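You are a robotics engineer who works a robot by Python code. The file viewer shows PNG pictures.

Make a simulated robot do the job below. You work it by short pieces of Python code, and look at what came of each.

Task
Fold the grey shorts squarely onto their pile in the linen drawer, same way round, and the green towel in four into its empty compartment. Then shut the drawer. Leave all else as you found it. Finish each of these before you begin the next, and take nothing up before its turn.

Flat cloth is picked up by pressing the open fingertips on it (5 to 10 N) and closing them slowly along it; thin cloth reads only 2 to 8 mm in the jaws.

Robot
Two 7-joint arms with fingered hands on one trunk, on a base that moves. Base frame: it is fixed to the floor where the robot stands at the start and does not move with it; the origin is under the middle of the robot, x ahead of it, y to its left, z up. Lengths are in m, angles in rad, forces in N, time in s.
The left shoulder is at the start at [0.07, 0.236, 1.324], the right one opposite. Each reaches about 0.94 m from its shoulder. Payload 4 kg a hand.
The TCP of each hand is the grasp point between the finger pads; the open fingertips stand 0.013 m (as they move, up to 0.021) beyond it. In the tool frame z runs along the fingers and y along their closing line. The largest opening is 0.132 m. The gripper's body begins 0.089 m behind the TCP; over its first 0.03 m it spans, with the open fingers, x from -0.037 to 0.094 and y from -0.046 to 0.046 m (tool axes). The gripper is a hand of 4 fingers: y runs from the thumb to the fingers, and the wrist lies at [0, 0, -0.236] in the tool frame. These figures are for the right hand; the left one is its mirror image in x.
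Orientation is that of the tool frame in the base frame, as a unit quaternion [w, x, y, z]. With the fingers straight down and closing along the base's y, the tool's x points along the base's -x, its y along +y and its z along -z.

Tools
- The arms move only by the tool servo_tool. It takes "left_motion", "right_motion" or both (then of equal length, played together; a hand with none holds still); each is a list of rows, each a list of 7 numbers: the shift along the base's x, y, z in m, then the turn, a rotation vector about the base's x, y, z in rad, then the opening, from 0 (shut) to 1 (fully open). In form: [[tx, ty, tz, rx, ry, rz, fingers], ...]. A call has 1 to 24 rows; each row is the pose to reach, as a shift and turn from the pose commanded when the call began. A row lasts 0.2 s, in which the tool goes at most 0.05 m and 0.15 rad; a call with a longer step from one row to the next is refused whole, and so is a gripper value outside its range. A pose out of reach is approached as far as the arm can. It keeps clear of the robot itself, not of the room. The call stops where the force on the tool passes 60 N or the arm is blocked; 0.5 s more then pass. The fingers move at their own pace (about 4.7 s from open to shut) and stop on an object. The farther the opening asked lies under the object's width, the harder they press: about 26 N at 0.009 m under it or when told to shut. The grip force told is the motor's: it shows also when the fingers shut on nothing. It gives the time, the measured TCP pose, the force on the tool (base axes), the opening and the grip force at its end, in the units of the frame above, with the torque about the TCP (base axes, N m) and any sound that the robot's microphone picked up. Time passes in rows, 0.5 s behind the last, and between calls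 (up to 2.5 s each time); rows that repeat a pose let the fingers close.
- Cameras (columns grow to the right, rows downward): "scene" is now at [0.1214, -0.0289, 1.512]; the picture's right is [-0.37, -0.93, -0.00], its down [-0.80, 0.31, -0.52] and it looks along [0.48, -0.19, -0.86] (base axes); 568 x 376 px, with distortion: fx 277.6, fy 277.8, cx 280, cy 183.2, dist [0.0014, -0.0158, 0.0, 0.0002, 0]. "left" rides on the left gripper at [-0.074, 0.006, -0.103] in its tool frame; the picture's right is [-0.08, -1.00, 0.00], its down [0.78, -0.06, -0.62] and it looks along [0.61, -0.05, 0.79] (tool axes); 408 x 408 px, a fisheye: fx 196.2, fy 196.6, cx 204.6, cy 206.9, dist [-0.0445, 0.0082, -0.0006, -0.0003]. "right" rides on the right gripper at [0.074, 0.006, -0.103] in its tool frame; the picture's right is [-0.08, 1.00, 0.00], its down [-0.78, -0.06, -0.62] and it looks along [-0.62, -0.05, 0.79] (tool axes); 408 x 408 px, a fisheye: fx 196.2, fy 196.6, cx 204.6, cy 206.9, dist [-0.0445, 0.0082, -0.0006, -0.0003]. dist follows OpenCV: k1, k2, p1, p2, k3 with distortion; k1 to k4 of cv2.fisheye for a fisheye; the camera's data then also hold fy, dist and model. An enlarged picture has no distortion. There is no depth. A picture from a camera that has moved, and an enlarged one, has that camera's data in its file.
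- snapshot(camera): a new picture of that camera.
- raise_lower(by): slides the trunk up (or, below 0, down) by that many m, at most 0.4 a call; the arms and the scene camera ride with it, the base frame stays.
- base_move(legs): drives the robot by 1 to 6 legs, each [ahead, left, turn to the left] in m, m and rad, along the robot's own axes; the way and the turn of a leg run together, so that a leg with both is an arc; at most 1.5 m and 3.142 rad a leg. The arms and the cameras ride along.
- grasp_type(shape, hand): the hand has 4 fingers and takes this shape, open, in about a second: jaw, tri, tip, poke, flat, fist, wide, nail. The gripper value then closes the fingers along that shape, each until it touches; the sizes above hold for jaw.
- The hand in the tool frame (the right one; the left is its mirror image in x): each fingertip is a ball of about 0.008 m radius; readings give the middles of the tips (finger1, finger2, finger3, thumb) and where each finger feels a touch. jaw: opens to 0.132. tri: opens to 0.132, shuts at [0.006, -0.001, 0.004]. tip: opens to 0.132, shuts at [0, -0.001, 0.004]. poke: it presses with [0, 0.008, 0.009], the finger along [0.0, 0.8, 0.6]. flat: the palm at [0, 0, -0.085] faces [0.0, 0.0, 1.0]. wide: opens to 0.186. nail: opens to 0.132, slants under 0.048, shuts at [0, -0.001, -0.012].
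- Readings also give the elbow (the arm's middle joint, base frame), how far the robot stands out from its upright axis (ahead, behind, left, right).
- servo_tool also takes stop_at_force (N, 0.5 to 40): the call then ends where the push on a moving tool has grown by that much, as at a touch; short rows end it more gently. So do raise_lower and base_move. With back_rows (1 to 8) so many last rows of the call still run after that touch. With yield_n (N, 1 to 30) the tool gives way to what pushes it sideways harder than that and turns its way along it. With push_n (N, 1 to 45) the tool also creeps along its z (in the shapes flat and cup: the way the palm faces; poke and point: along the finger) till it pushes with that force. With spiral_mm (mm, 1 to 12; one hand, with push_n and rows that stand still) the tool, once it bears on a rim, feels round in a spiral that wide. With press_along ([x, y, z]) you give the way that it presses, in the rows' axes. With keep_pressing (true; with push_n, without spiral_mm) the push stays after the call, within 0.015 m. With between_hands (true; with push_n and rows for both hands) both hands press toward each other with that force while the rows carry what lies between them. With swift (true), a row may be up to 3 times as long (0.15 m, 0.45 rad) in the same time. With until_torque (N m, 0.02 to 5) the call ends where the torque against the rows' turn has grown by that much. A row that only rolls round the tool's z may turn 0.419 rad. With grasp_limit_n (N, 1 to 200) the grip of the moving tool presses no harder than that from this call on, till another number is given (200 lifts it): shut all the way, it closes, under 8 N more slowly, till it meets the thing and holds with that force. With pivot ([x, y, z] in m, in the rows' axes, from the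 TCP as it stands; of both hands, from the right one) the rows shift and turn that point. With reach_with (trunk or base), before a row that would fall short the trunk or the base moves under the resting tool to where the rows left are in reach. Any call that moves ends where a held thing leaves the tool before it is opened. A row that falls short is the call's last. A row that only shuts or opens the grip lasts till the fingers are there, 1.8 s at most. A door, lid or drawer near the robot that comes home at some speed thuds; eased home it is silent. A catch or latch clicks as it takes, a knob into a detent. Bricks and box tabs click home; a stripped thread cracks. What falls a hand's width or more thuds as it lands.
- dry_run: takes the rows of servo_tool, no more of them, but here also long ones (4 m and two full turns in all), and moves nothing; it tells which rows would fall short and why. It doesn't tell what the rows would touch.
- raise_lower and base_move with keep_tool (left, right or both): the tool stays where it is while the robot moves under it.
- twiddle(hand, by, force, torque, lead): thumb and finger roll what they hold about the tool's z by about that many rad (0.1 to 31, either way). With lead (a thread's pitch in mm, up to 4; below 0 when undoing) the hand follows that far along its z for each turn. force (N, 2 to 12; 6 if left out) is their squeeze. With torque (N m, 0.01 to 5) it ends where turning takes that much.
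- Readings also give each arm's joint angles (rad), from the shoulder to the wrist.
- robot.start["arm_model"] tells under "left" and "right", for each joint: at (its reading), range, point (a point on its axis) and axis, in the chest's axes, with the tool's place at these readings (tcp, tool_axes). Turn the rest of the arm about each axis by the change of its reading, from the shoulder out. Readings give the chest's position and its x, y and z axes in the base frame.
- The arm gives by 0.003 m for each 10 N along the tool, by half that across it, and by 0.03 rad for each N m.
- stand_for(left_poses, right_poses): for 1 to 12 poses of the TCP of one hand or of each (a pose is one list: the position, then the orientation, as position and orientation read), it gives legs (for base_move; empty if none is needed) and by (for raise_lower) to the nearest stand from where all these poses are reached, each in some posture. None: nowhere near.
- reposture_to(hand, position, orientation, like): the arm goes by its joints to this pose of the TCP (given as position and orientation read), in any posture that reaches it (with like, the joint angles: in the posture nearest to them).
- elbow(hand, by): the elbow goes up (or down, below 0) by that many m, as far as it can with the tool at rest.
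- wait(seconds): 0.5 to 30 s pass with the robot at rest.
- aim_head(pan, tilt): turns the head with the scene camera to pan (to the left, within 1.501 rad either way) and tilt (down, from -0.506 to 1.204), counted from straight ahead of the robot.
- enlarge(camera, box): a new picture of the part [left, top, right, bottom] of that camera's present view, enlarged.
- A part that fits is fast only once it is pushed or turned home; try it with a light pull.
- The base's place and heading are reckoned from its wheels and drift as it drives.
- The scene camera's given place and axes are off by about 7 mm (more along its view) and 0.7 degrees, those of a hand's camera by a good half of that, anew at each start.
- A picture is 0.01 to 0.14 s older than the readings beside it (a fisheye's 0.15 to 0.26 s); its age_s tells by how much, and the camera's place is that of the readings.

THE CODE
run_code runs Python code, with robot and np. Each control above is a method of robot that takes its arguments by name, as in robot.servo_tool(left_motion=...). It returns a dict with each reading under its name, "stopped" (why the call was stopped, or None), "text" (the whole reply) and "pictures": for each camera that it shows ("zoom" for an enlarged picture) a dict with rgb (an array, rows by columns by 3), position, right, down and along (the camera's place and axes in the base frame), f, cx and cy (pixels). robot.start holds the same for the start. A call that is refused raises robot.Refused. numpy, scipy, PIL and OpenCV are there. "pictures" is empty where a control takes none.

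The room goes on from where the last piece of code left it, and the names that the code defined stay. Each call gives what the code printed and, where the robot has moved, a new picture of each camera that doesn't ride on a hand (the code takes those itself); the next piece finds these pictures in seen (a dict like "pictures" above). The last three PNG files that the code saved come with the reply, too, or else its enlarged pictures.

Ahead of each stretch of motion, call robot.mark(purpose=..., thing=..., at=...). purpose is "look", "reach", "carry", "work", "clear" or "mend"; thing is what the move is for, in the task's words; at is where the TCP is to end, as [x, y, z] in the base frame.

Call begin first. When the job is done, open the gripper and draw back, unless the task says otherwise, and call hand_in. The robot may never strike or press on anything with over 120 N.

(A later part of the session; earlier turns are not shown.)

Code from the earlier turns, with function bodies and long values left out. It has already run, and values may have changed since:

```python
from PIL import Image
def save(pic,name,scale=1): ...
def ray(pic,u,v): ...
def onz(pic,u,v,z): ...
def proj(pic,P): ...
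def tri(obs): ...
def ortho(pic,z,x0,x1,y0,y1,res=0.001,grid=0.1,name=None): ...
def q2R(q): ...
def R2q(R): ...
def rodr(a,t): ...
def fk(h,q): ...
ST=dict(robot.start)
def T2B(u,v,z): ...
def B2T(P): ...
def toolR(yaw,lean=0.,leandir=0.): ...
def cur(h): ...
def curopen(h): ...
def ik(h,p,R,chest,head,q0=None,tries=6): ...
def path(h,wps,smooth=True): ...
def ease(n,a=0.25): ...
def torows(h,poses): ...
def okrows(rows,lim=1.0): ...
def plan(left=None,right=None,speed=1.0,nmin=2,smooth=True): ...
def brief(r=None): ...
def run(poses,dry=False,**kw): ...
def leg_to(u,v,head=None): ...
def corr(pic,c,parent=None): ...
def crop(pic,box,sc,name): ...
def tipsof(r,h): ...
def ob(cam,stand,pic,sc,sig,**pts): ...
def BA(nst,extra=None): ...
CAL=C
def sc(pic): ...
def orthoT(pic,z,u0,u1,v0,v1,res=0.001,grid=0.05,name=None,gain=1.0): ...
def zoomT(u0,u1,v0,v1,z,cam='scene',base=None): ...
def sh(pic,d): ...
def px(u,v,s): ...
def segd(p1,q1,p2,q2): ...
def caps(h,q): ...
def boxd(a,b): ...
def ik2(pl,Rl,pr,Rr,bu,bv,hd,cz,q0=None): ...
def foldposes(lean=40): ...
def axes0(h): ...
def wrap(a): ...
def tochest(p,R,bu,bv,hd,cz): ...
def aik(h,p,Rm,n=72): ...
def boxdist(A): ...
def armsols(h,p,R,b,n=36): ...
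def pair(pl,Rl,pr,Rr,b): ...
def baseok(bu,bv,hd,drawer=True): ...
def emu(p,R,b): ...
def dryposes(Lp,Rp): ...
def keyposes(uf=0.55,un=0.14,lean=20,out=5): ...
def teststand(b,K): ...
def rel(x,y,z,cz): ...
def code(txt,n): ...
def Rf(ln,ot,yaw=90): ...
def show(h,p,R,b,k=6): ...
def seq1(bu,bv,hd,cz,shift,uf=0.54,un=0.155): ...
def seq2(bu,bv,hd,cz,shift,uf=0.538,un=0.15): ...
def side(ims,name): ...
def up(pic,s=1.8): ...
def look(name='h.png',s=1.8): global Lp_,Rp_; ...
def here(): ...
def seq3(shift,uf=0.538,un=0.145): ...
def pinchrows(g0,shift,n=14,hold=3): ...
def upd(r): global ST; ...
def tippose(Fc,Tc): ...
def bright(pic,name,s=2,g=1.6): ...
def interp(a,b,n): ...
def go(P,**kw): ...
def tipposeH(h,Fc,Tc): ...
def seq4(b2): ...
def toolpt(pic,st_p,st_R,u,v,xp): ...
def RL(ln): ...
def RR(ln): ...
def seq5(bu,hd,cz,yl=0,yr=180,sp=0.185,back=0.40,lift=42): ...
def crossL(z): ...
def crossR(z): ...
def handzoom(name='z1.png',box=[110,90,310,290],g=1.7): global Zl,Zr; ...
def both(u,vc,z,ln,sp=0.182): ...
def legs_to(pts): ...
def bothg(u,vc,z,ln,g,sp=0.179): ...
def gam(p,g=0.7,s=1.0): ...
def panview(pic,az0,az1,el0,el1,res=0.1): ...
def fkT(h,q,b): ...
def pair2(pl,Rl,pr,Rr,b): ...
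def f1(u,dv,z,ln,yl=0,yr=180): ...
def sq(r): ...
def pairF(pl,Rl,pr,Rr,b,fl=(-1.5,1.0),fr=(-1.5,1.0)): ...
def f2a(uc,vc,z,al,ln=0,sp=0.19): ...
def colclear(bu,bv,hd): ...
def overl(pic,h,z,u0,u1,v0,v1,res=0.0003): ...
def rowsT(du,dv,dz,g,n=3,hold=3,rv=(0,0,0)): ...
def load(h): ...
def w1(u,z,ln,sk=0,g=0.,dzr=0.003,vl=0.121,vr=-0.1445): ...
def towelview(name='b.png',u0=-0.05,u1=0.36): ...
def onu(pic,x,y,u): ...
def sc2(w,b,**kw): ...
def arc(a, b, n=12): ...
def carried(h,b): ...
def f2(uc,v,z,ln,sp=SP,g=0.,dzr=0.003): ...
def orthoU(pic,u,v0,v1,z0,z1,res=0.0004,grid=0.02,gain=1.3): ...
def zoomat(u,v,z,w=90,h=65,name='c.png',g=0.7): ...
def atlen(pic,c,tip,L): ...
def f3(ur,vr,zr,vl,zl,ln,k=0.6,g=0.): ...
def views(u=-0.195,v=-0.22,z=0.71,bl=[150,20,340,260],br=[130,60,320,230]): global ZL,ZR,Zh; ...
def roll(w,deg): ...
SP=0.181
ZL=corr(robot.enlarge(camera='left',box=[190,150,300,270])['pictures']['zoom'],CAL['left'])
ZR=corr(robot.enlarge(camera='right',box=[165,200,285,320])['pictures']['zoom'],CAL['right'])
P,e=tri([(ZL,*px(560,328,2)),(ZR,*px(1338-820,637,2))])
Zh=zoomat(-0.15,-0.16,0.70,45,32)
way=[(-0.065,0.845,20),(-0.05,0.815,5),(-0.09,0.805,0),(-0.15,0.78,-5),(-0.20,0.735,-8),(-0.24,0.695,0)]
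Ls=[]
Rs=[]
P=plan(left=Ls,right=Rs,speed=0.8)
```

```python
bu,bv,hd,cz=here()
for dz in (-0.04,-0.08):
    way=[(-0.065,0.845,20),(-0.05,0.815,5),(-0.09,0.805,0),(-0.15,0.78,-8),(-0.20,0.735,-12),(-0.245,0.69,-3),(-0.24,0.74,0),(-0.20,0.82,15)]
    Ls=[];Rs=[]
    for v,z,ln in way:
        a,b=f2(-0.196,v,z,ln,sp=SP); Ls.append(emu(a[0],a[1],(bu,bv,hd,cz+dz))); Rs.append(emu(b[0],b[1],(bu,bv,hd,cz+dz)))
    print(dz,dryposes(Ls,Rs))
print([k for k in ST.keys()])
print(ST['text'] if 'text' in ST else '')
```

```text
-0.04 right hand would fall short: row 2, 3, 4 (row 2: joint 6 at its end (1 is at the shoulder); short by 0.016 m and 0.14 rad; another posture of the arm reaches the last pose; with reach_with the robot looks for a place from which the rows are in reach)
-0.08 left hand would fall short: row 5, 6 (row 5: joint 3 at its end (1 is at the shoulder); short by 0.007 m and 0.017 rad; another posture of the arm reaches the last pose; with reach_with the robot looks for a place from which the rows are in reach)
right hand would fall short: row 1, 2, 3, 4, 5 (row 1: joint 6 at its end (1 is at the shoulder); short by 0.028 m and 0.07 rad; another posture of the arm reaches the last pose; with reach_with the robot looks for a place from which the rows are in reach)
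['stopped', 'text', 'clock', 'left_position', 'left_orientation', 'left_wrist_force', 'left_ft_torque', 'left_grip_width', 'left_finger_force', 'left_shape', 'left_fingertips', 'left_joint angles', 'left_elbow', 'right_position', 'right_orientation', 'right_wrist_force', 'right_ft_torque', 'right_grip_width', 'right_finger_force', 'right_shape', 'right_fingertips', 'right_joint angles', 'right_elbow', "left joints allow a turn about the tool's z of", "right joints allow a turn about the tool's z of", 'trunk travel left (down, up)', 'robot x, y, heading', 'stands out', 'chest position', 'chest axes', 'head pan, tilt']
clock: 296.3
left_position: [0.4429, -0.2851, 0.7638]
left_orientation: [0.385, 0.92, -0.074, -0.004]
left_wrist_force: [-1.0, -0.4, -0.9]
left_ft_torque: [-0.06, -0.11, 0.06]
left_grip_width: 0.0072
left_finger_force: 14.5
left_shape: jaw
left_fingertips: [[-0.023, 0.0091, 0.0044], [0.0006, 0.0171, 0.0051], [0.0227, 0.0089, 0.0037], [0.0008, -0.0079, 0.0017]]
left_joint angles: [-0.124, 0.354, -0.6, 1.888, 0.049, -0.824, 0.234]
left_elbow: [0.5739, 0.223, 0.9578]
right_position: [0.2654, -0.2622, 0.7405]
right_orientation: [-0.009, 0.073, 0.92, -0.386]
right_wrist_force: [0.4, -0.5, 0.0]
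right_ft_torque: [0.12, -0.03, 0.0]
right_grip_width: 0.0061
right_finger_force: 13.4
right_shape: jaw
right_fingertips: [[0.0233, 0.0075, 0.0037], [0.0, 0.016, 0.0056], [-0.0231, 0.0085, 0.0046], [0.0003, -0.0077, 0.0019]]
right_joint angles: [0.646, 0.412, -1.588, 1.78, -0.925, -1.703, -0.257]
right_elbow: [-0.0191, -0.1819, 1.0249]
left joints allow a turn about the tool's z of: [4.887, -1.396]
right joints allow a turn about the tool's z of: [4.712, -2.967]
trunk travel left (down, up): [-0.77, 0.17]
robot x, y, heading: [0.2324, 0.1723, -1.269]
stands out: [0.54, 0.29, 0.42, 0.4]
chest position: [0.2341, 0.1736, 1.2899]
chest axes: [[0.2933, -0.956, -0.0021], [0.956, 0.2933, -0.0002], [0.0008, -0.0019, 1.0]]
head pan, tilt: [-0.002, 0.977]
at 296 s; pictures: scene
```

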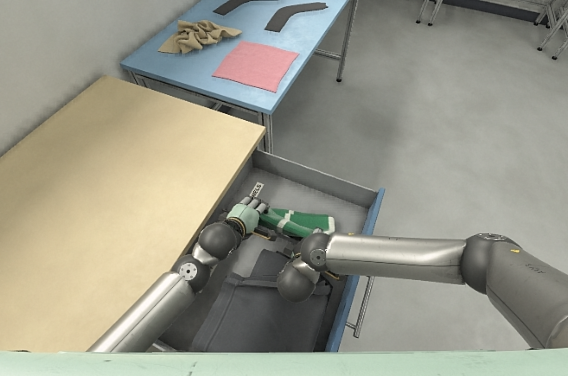

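```python
robot.mark(purpose='mend',thing='green towel',at=list(map(float,T2B(-0.196,-0.06,0.84))))
a1,b1=f3(-0.2865,-0.088,0.80,-0.088,0.812,30)
a2,b2=f2(-0.196,-0.06,0.842,15,sp=SP)
P=plan(left=[a1,a2],right=[b1,b2],speed=0.5); d=run(P,dry=True)
if 'short' not in d['text']:
    r=go(P); brief(r); robot.wait(seconds=0.5) if False else None
    views(-0.195,-0.08,0.76,bl=[130,20,340,280],br=[120,60,320,320])
```

```text
9 rows; dry: every row is in reach
left fingertips at the last pose, as now bent (base frame): [[0.424, -0.264, 0.841], [0.446, -0.275, 0.841], [0.47, -0.269, 0.84], [0.449, -0.251, 0.839]]
right fingertips at the last pose, as now bent (base frame): [[0.248, -0.222, 0.838], [0.272, -0.218, 0.834], [0.294, -0.228, 0.839], [0.269, -0.24, 0.845]]
t 298.7 stopped: None base [0.2324, 0.1723, -1.269] chest z 1.2899
  left T [-0.1064 -0.0605  0.8421] F [-0.5, -0.4, -0.7] w 0.0072 gf 14.1 q [-0.014, -0.15, -0.183, 1.997, -0.41, -1.77, 0.127] elb [-0.18  0.33  0.95]
  right T [-0.2867 -0.0598  0.8444] F [0.5, -0.1, -0.5] w 0.0061 gf 13.5 q [-0.113, -0.089, -0.319, 2.126, -0.833, -1.967, -1.641] elb [-0.53  0.2   0.94]
  > left joints allow a turn about the tool's z of: [0.0, -3.665]
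  > right joints allow a turn about the tool's z of: [5.236, -0.349]
at 301 s; pictures: scene, h.png, b.png, c.png
```

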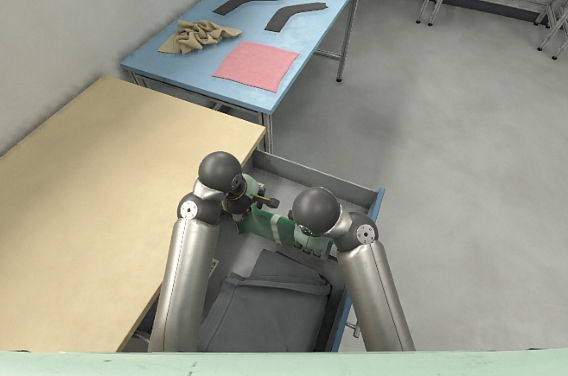

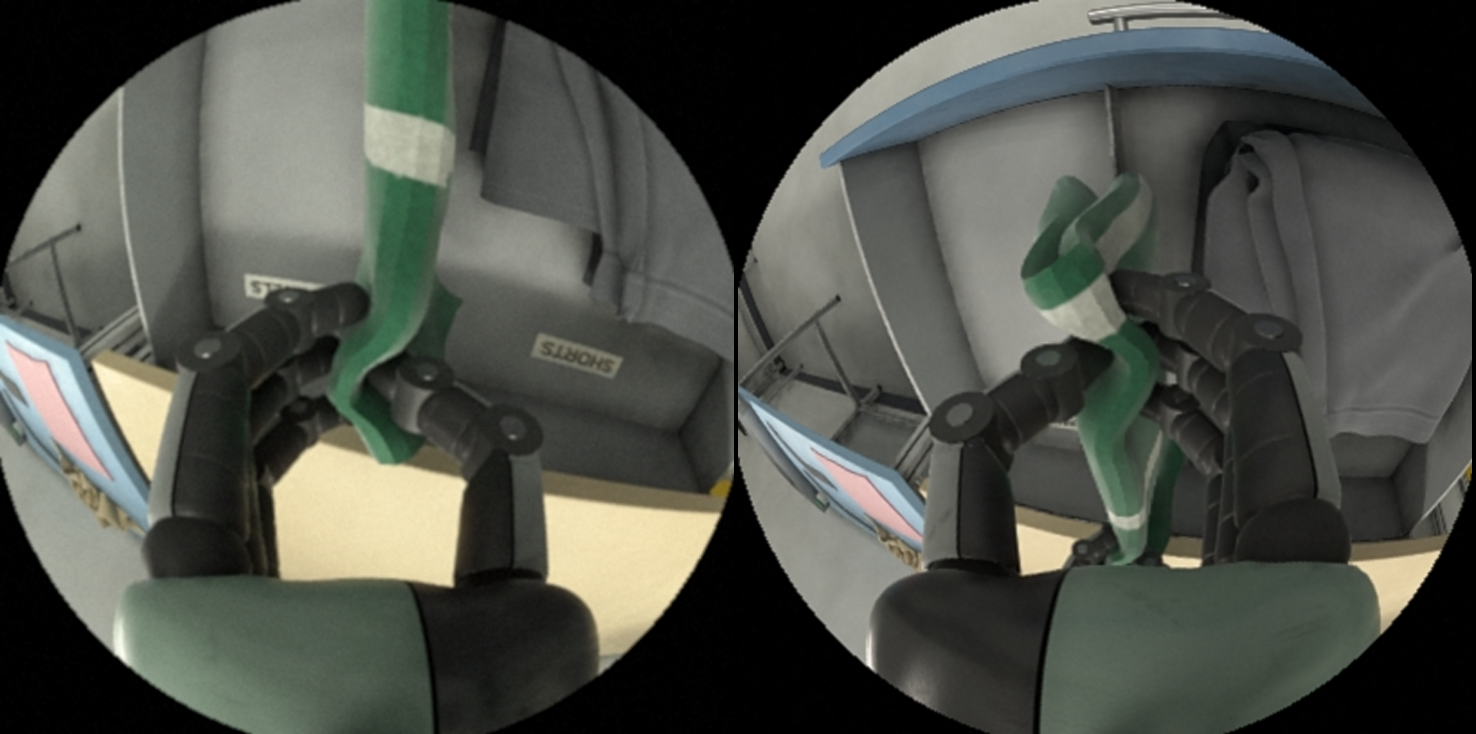

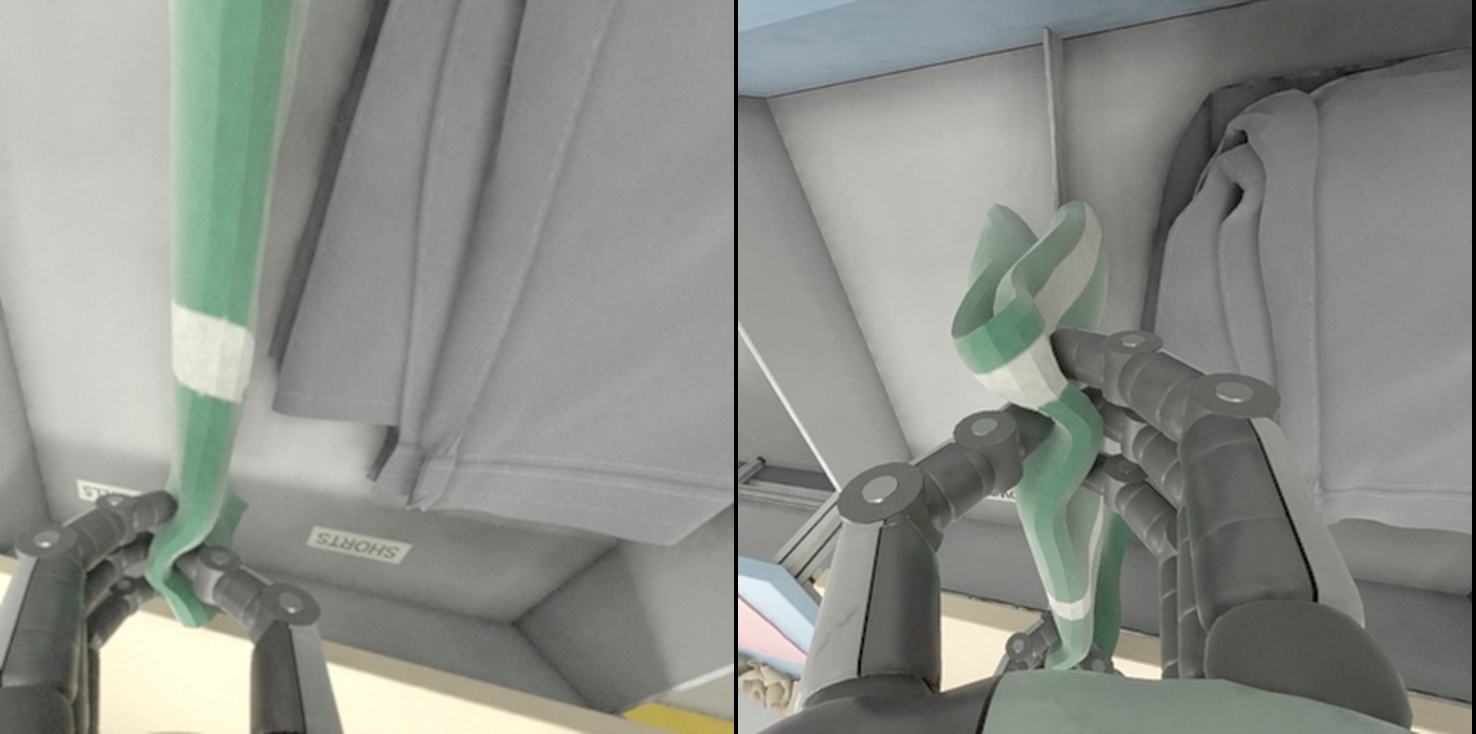

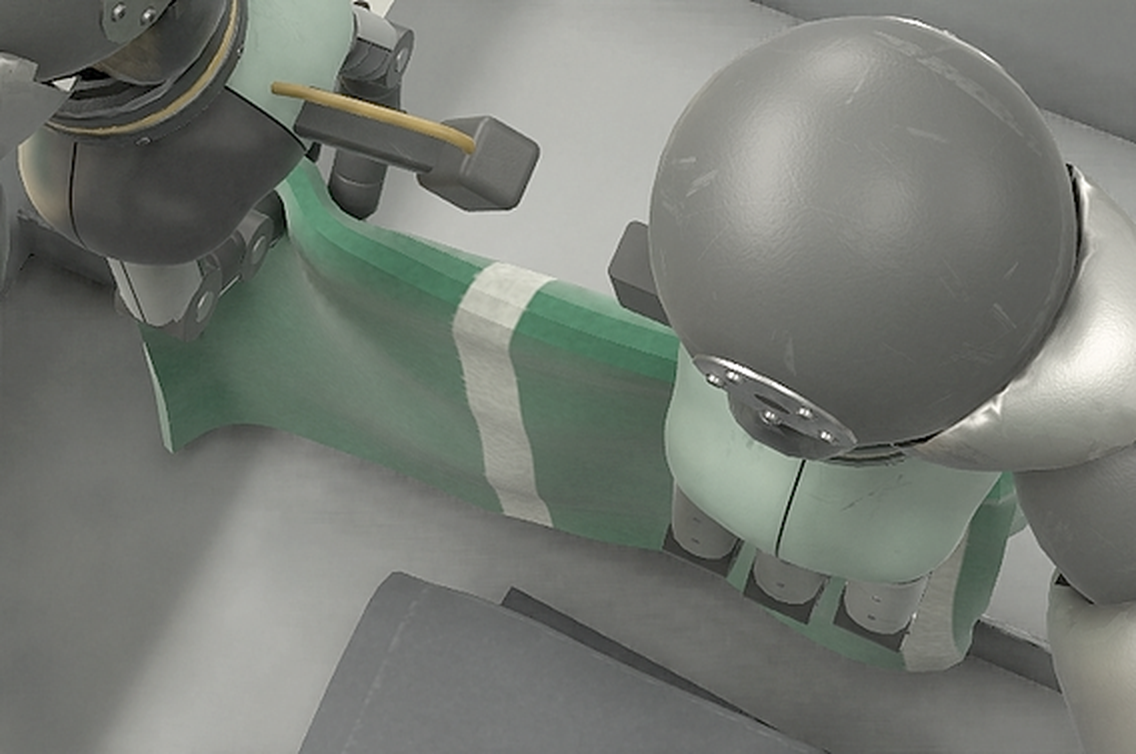

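```python
def Rr(x,y,z): return B2T(onz(ZR,*px(x-738,y,1.8),z)).round(3)
def Ll(x,y,z): return B2T(onz(ZL,*px(x,y,1.8),z)).round(3)
print(B2T(ZR['position']).round(3),B2T(ZL['position']).round(3))
for z in (0.69,0.70,0.71):
    print(z,'near right corner',Rr(995,205,z),'near left corner',Rr(1078,202,z),'far flare',Ll(247,504,z))
print('divider top',Rr(1047,30,0.687),Rr(1057,200,0.687))
print('shorts edge',Rr(1210,95,0.66),Rr(1160,230,0.66),Rr(1145,325,0.66),Ll(275,410,0.67),Ll(270,357,0.66),Ll(385,5,0.66))
for p in [(170,450),(250,425),(505,515),(550,525),(665,548),(905,668),(965,660)]:
    print(p,[B2T(onz(Zh,*px(*p,2),z)).round(3) for z in (0.69,0.705)])
P_,e=tri([(Zh,*px(172,450,2)),(ZL,*px(247,504,1.8))]); print(B2T(P_).round(3),e)
P_,e=tri([(Zh,*px(960,662,2)),(ZR,*px(1078-738,202,1.8))]); print(B2T(P_).round(3),e)
```

```text
[-0.361 -0.028  0.945] [-0.188 -0.037  0.947]
0.69 near right corner [-0.336 -0.131  0.69 ] near left corner [-0.335 -0.078  0.69 ] far flare [-0.075 -0.022  0.69 ]
0.7 near right corner [-0.337 -0.127  0.7  ] near left corner [-0.336 -0.076  0.7  ] far flare [-0.08  -0.023  0.7  ]
0.71 near right corner [-0.338 -0.123  0.71 ] near left corner [-0.337 -0.074  0.71 ] far flare [-0.084 -0.023  0.71 ]
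divider top [-0.406 -0.092  0.687] [-0.336 -0.092  0.687]
shorts edge [-0.376 -0.011  0.66 ] [-0.313 -0.03   0.66 ] [-0.249 -0.034  0.66 ] [-0.158 -0.019  0.67 ] [-0.194 -0.034  0.66 ] [-0.335 -0.02   0.66 ]
(170, 450) [array([-0.069, -0.029,  0.69 ]), array([-0.073, -0.024,  0.705])]
(250, 425) [array([-0.089, -0.048,  0.69 ]), array([-0.093, -0.043,  0.705])]
(505, 515) [array([-0.181, -0.055,  0.69 ]), array([-0.184, -0.05 ,  0.705])]
(550, 525) [array([-0.196, -0.058,  0.69 ]), array([-0.198, -0.053,  0.705])]
(665, 548) [array([-0.233, -0.067,  0.69 ]), array([-0.235, -0.061,  0.705])]
(905, 668) [array([-0.319, -0.062,  0.69 ]), array([-0.319, -0.056,  0.705])]
(965, 660) [array([-0.335, -0.072,  0.69 ]), array([-0.335, -0.067,  0.705])]
[-0.077 -0.024  0.703] [0.0036, 0.0036]
[-0.333 -0.083  0.66 ] [0.0017, 0.0017]
at 301 s; pictures: none, as the robot has not moved
```

```python
def g3(vr,vl,z,ln,rr=0,rl=0,g=0.,ur=-0.2865):
    a,b=f3(ur,vr,z+0.003,vl,z,ln,k=1.0,g=g); return roll(a,rl),roll(b,rr)
W=[g3(-0.02,-0.045,0.842,12,12),g3(-0.028,-0.048,0.812,12,12),g3(-0.09,-0.10,0.805,8,10),g3(-0.15,-0.155,0.78,0,6),g3(-0.20,-0.20,0.735,-3),g3(-0.235,-0.235,0.697,0)]
d=robot.dry_run(left_motion=torows('left',[w[0] for w in W]),right_motion=torows('right',[w[1] for w in W])); print(d['text'])
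print({k:v for k,v in zip(range(1,8),[j['range'] for j in robot.start['arm_model']['right']['joints']])} if 'joints' in robot.start['arm_model']['right'] else robot.start['arm_model']['right'].keys())
```

```text
every row is in reach
left fingertips at the last pose, as now bent (base frame): [[0.401, -0.436, 0.693], [0.423, -0.447, 0.691], [0.447, -0.442, 0.694], [0.426, -0.422, 0.695]]
right fingertips at the last pose, as now bent (base frame): [[0.224, -0.394, 0.696], [0.248, -0.389, 0.693], [0.27, -0.399, 0.696], [0.245, -0.412, 0.699]]
dict_keys(['at', 'range', 'point', 'axis', 'slides', 'tcp', 'tool_axes'])
at 301 s; pictures: scene
```

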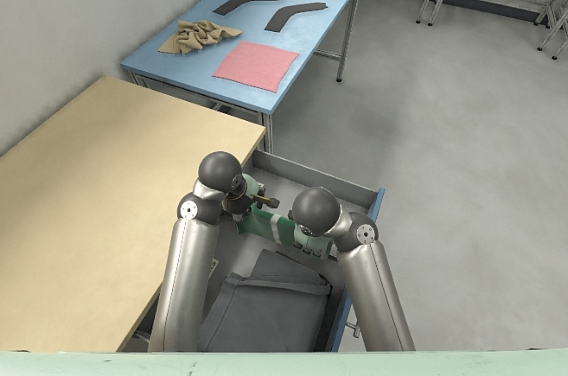

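```python
P=plan(left=[W[0][0]],right=[W[0][1]],speed=0.4)
r=go(P); brief(r)
views(-0.195,-0.06,0.76,bl=[130,20,340,280],br=[120,40,320,320])
```

```text
t 303.1 stopped: None base [0.2325, 0.1723, -1.269] chest z 1.2897
  left T [-0.1065 -0.0453  0.8425] F [-1.6, -0.1, -0.7] w 0.0072 gf 14.3 q [-0.024, -0.159, -0.183, 2.014, -0.307, -1.833, -0.122] elb [-0.18  0.33  0.95]
  right T [-0.2871 -0.0203  0.8455] F [1.1, -0.2, -0.2] w 0.0061 gf 14.2 q [-0.113, 0.031, -0.513, 2.171, -0.536, -2.009, -1.365] elb [-0.56  0.19  0.94]
  > left joints allow a turn about the tool's z of: [0.0, -3.84]
  > right joints allow a turn about the tool's z of: [4.712, -1.571]
at 304 s; pictures: scene, h.png, b.png, c.png
```

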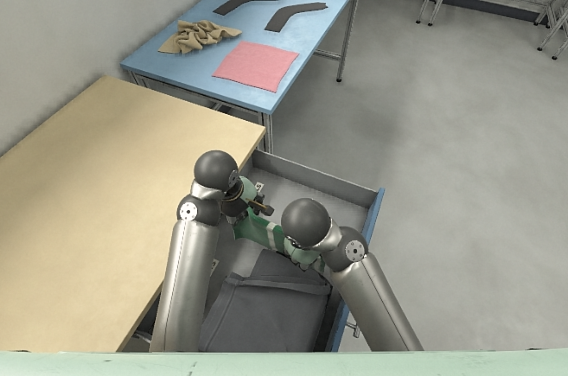

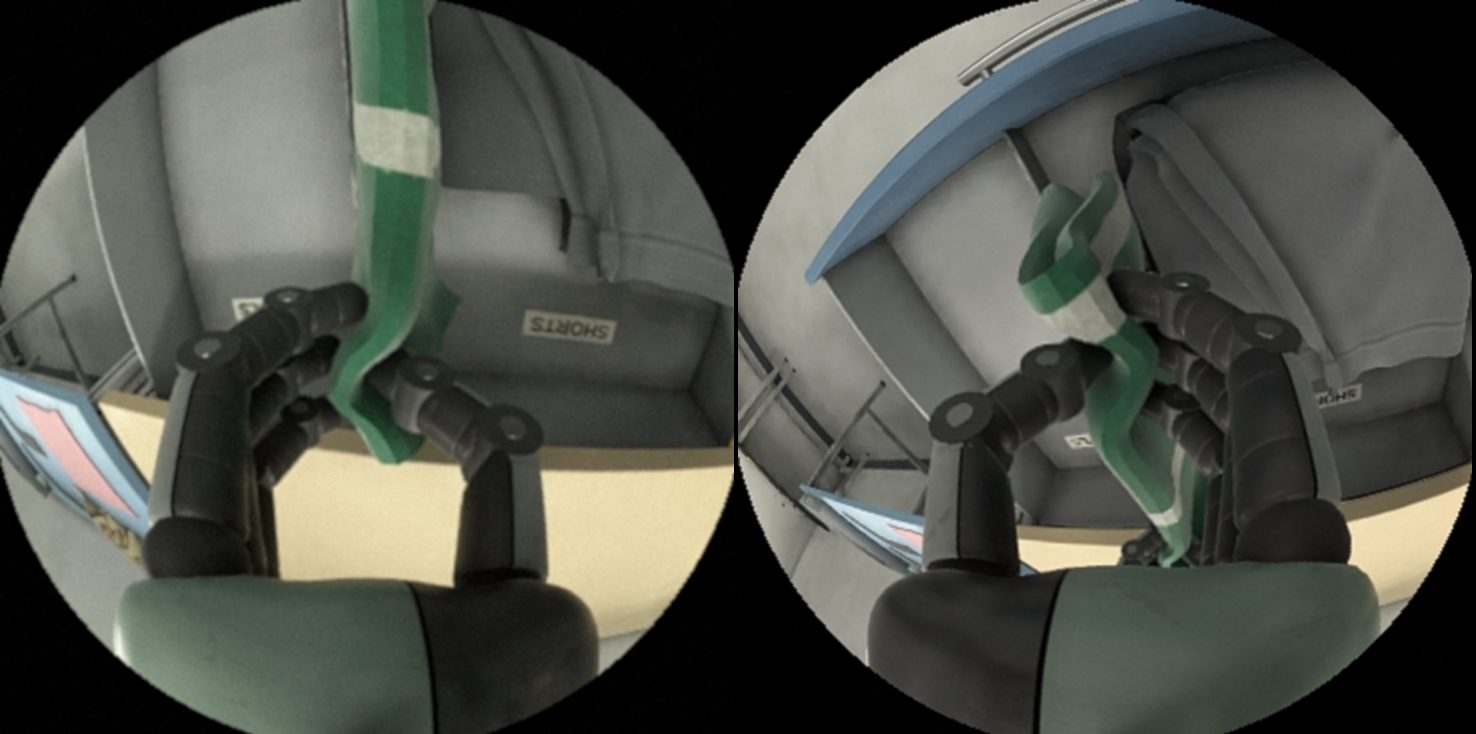

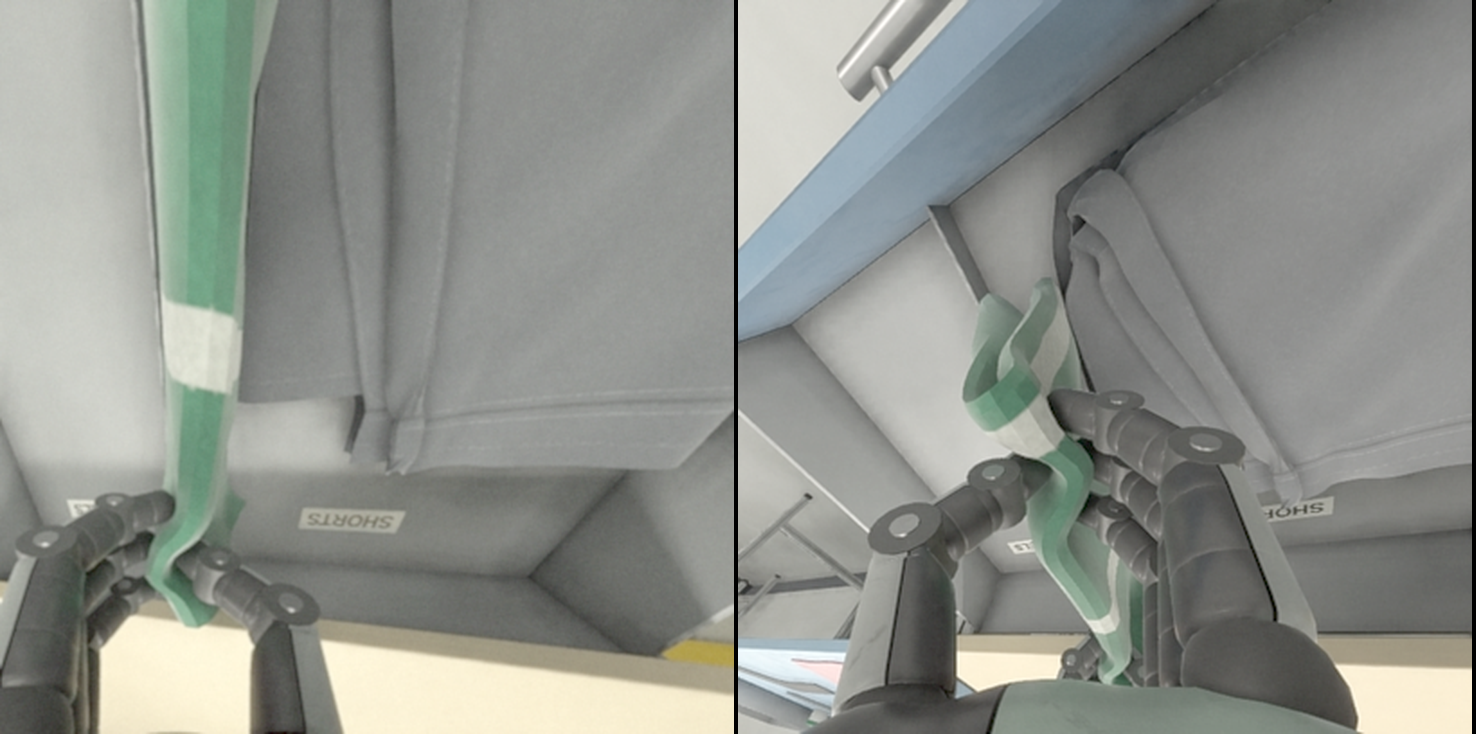

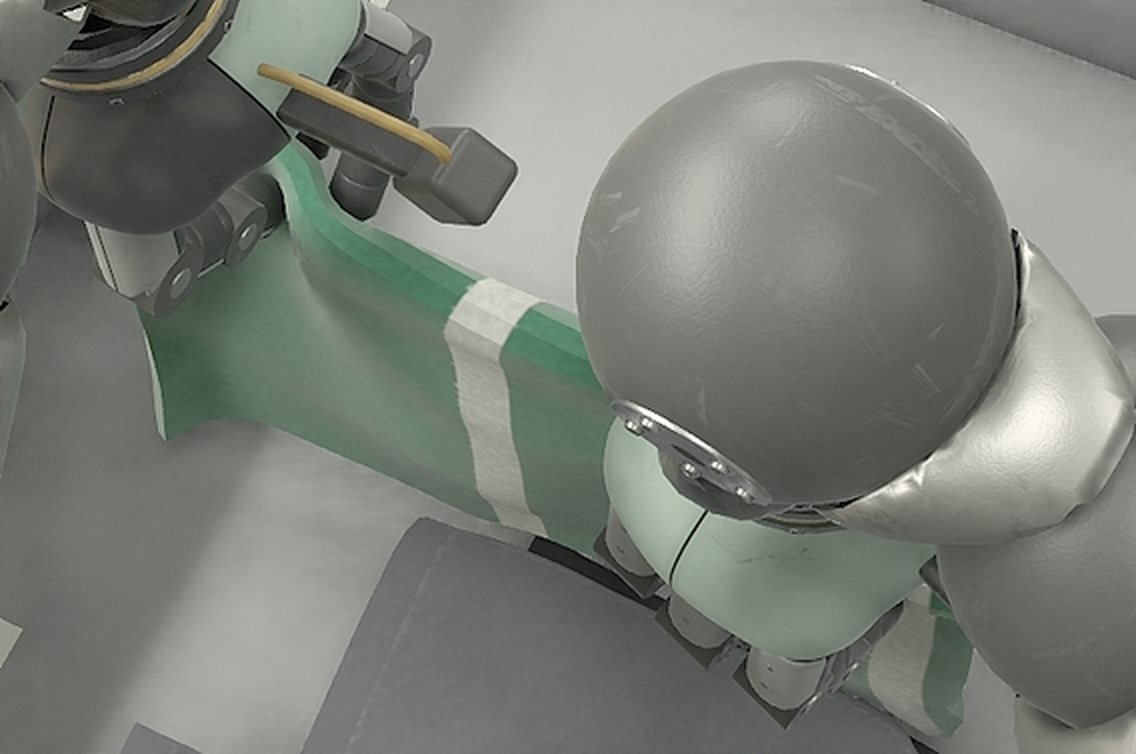

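```python
for z in (0.68,0.70,0.72):
    print(z,'near right corner',Rr(988,294,z),Rr(1020,312,z),Rr(975,320,z),'near left corner',Rr(1046,280,z))
print('divider top',Rr(929,207,0.687),Rr(977,300,0.687))
ZR2=corr(robot.enlarge(camera='right',box=[150,85,240,175])['pictures']['zoom'],CAL['right'])
ZL2=corr(robot.enlarge(camera='left',box=[150,0,290,140])['pictures']['zoom'],CAL['left'])
side([gam(ZL2,0.55,1.8),gam(ZR2,0.55,1.8)],'b.png')
P_,e=tri([(Zh,*px(950,735,2)),(ZR,*px(1046-738,280,1.8))]); print(B2T(P_).round(3),e)
```

```text
0.68 near right corner [-0.346 -0.082  0.68 ] [-0.326 -0.065  0.68 ] [-0.335 -0.103  0.68 ] near left corner [-0.337 -0.037  0.68 ]
0.7 near right corner [-0.347 -0.074  0.7  ] [-0.328 -0.057  0.7  ] [-0.336 -0.093  0.7  ] near left corner [-0.338 -0.032  0.7  ]
0.72 near right corner [-0.347 -0.065  0.72 ] [-0.33 -0.05  0.72] [-0.337 -0.082  0.72 ] near left corner [-0.339 -0.026  0.72 ]
divider top [-0.405 -0.091  0.687] [-0.346 -0.09   0.687]
[-0.336 -0.043  0.649] [0.0022, 0.0022]
at 304 s; pictures: b.png
```

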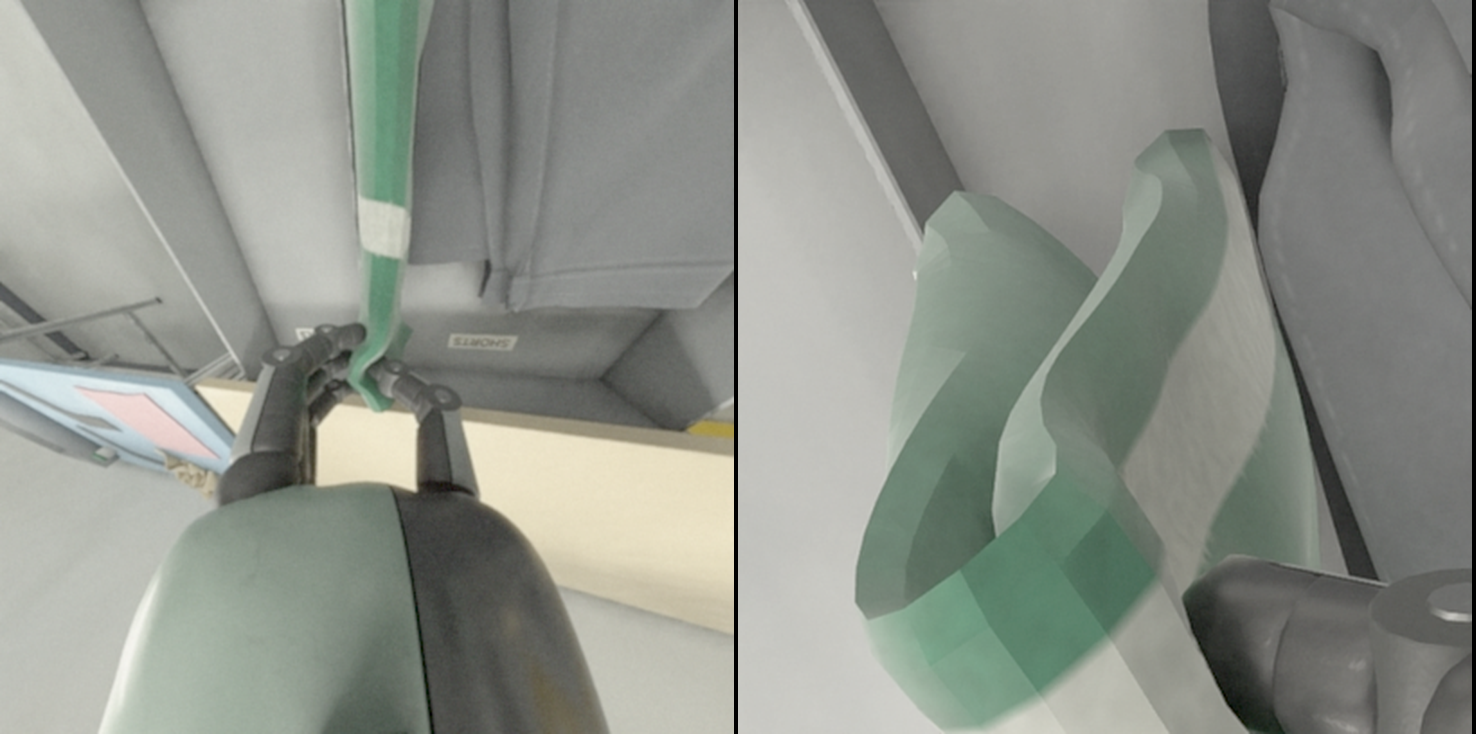

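```python
robot.mark(purpose='mend',thing='green towel',at=list(map(float,T2B(-0.196,-0.14,0.775))))
W=[g3(-0.013,-0.043,0.83,12,12),g3(-0.022,-0.046,0.812,12,12),g3(-0.085,-0.092,0.802,8,10),g3(-0.135,-0.135,0.776,2,6)]
P=plan(left=[w[0] for w in W],right=[w[1] for w in W],speed=0.3); d=run(P,dry=True)
if 'short' not in d['text']:
    r=go(P); brief(r)
    views(-0.195,-0.09,0.72,bl=[130,20,340,280],br=[120,40,320,320])
```

```text
15 rows; dry: every row is in reach
left fingertips at the last pose, as now bent (base frame): [[0.414, -0.337, 0.772], [0.436, -0.348, 0.77], [0.46, -0.341, 0.773], [0.439, -0.323, 0.773]]
right fingertips at the last pose, as now bent (base frame): [[0.24, -0.293, 0.774], [0.264, -0.291, 0.771], [0.285, -0.302, 0.774], [0.258, -0.313, 0.778]]
t 307.4 stopped: None base [0.2324, 0.1723, -1.269] chest z 1.2898
  left T [-0.1056 -0.135   0.7763] F [-0.7, -0.3, -0.3] w 0.0072 gf 14.0 q [0.309, -0.138, -0.302, 1.438, -0.201, -1.742, 0.091] elb [-0.13  0.23  0.97]
  right T [-0.2858 -0.1355  0.7788] F [0.5, 0.0, -0.2] w 0.0061 gf 14.6 q [0.063, -0.14, -0.103, 1.765, -0.572, -1.852, -1.936] elb [-0.49  0.15  0.95]
  > left joints allow a turn about the tool's z of: [0.175, -4.189]
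  > right joints allow a turn about the tool's z of: [5.934, -0.175]
at 307 s; pictures: scene, h.png, b.png, c.png
```

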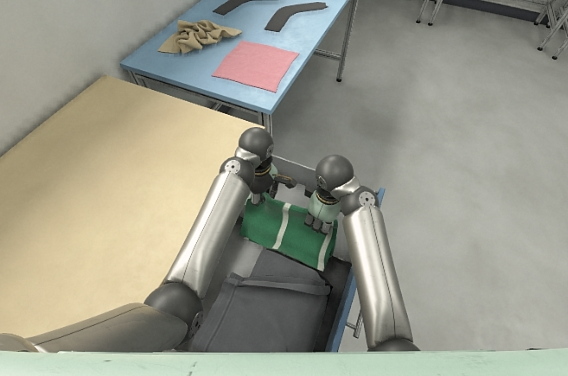

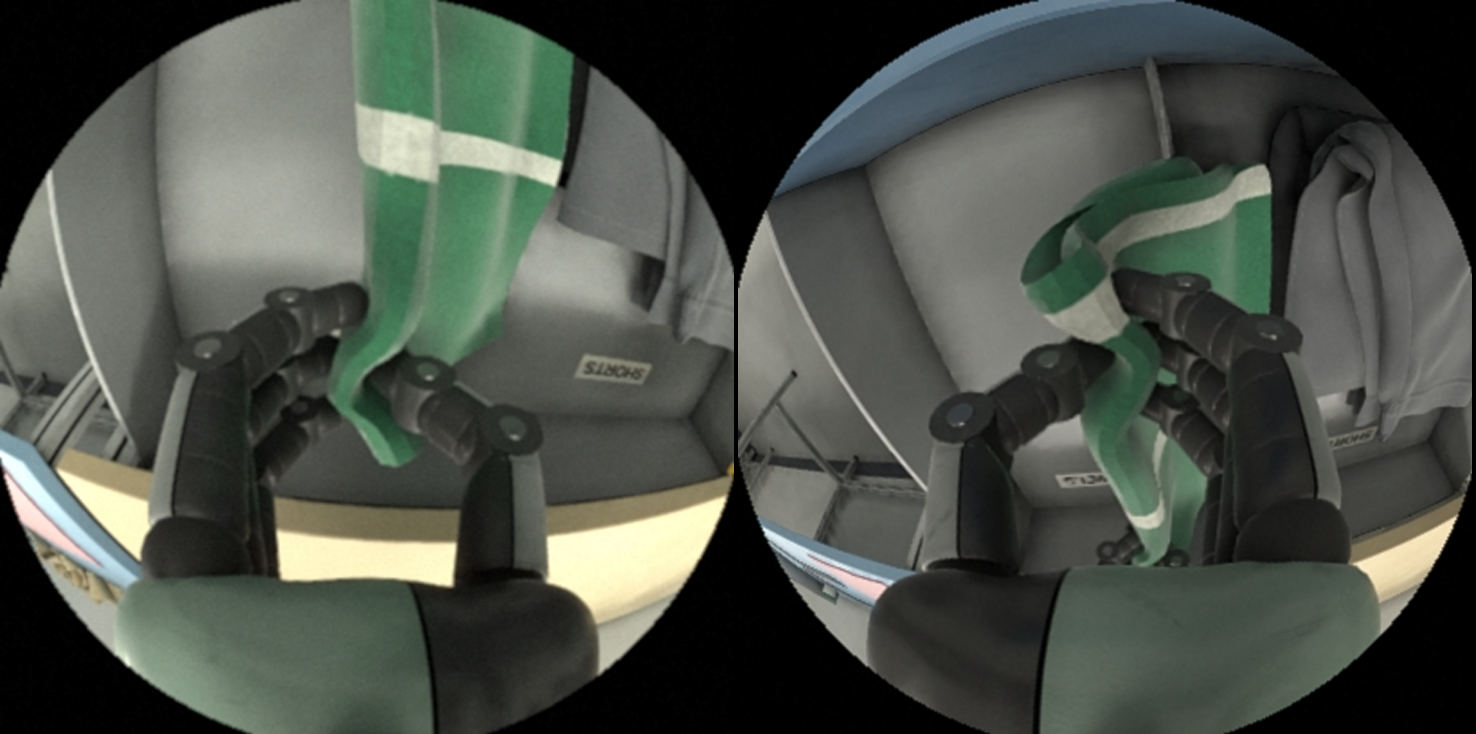

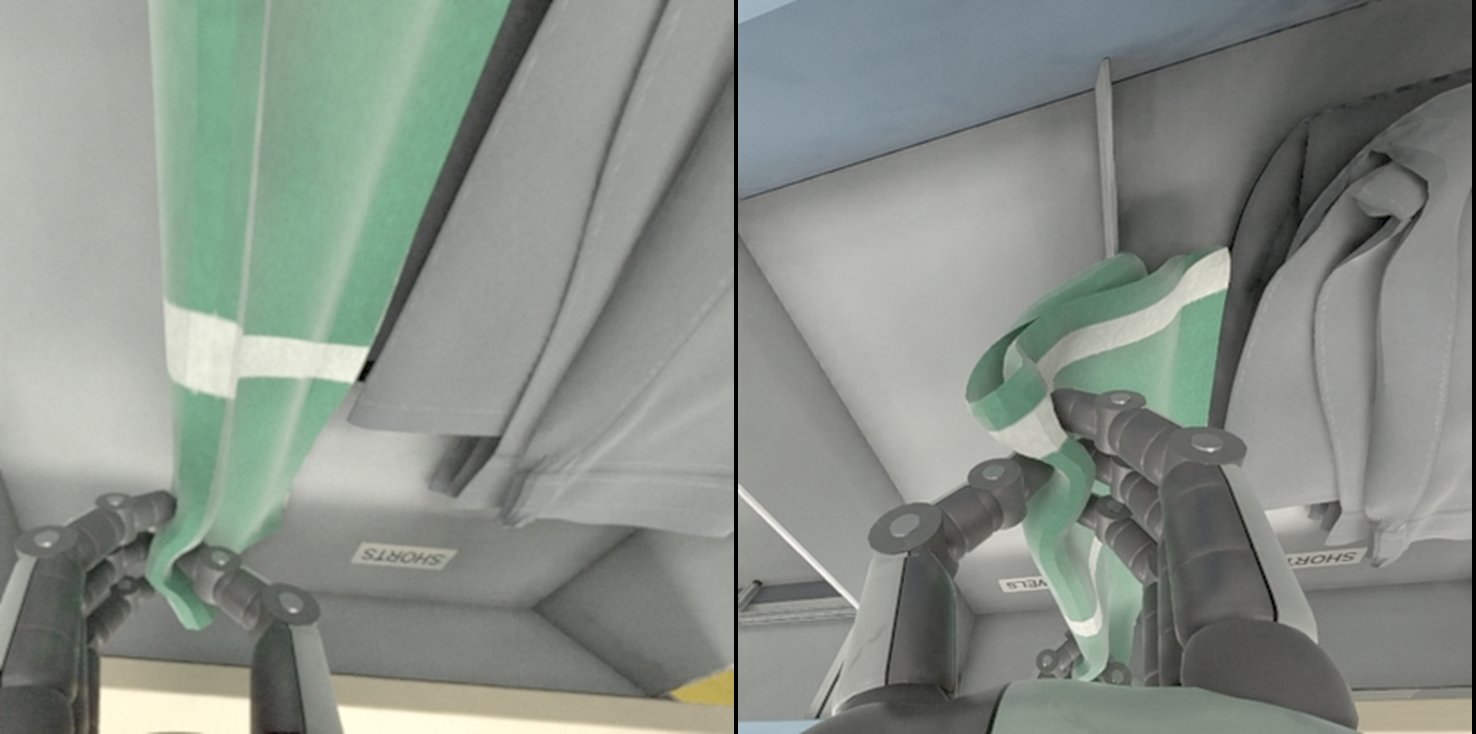

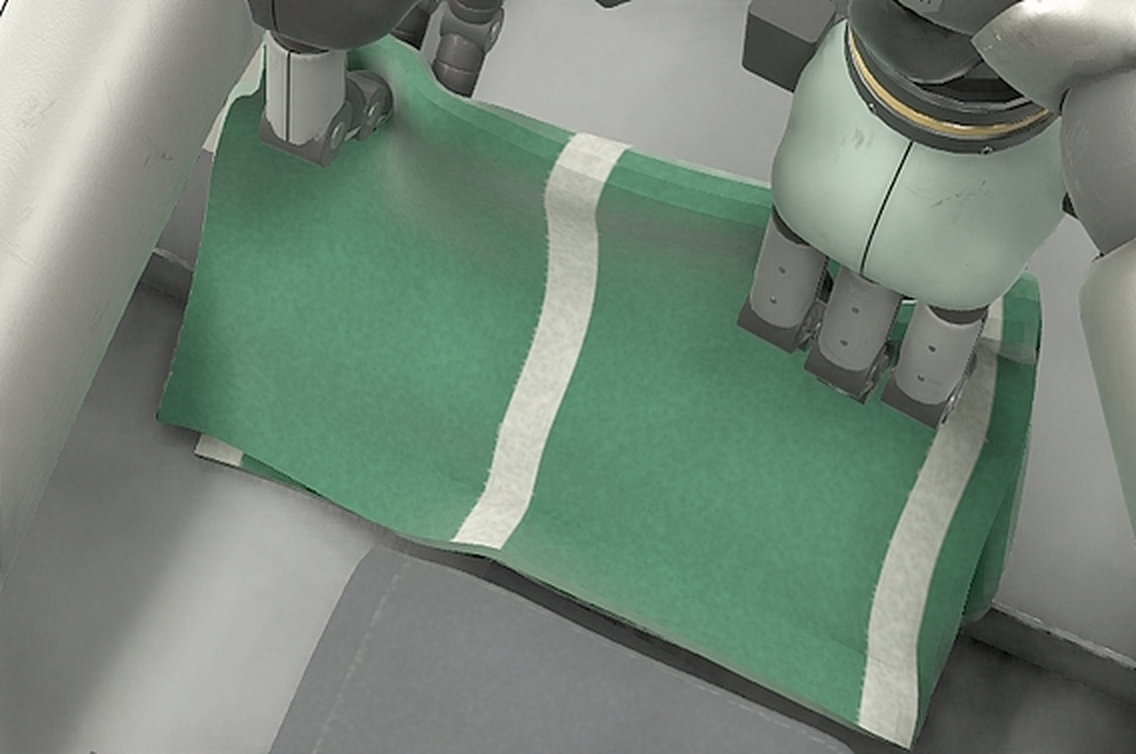

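```python
ZR2=corr(robot.enlarge(camera='right',box=[185,60,315,190])['pictures']['zoom'],CAL['right'])
Za=zoomat(-0.33,-0.075,0.70,22,16,name='a.png'); Zb=zoomat(-0.10,-0.07,0.70,22,16,name='c.png')
Image.fromarray(gam(ZR2,0.55,2.2)).save('b.png')
P_,e=tri([(Zh,*px(912,745,2)),(ZR,*px(1228-738,250,1.8))]); print(B2T(P_).round(3),e)
P_,e=tri([(Zh,*px(985,618,2)),(ZR,*px(1128-738,255,1.8))]); print(B2T(P_).round(3),e)
P_,e=tri([(Zh,*px(158,416,2)),(ZL,*px(282,527,1.8))]); print(B2T(P_).round(3),e)
P_,e=tri([(Zh,*px(500,548,2)),(ZL,*px(368,347,1.8))]); print(B2T(P_).round(3),e)
```

```text
[-0.337 -0.037  0.682] [0.0003, 0.0003]
[-0.344 -0.086  0.681] [0.0007, 0.0007]
[-0.067 -0.036  0.673] [0.0035, 0.0035]
[-0.197 -0.037  0.696] [0.0026, 0.0026]
at 307 s; pictures: a.png, c.png, b.png
```

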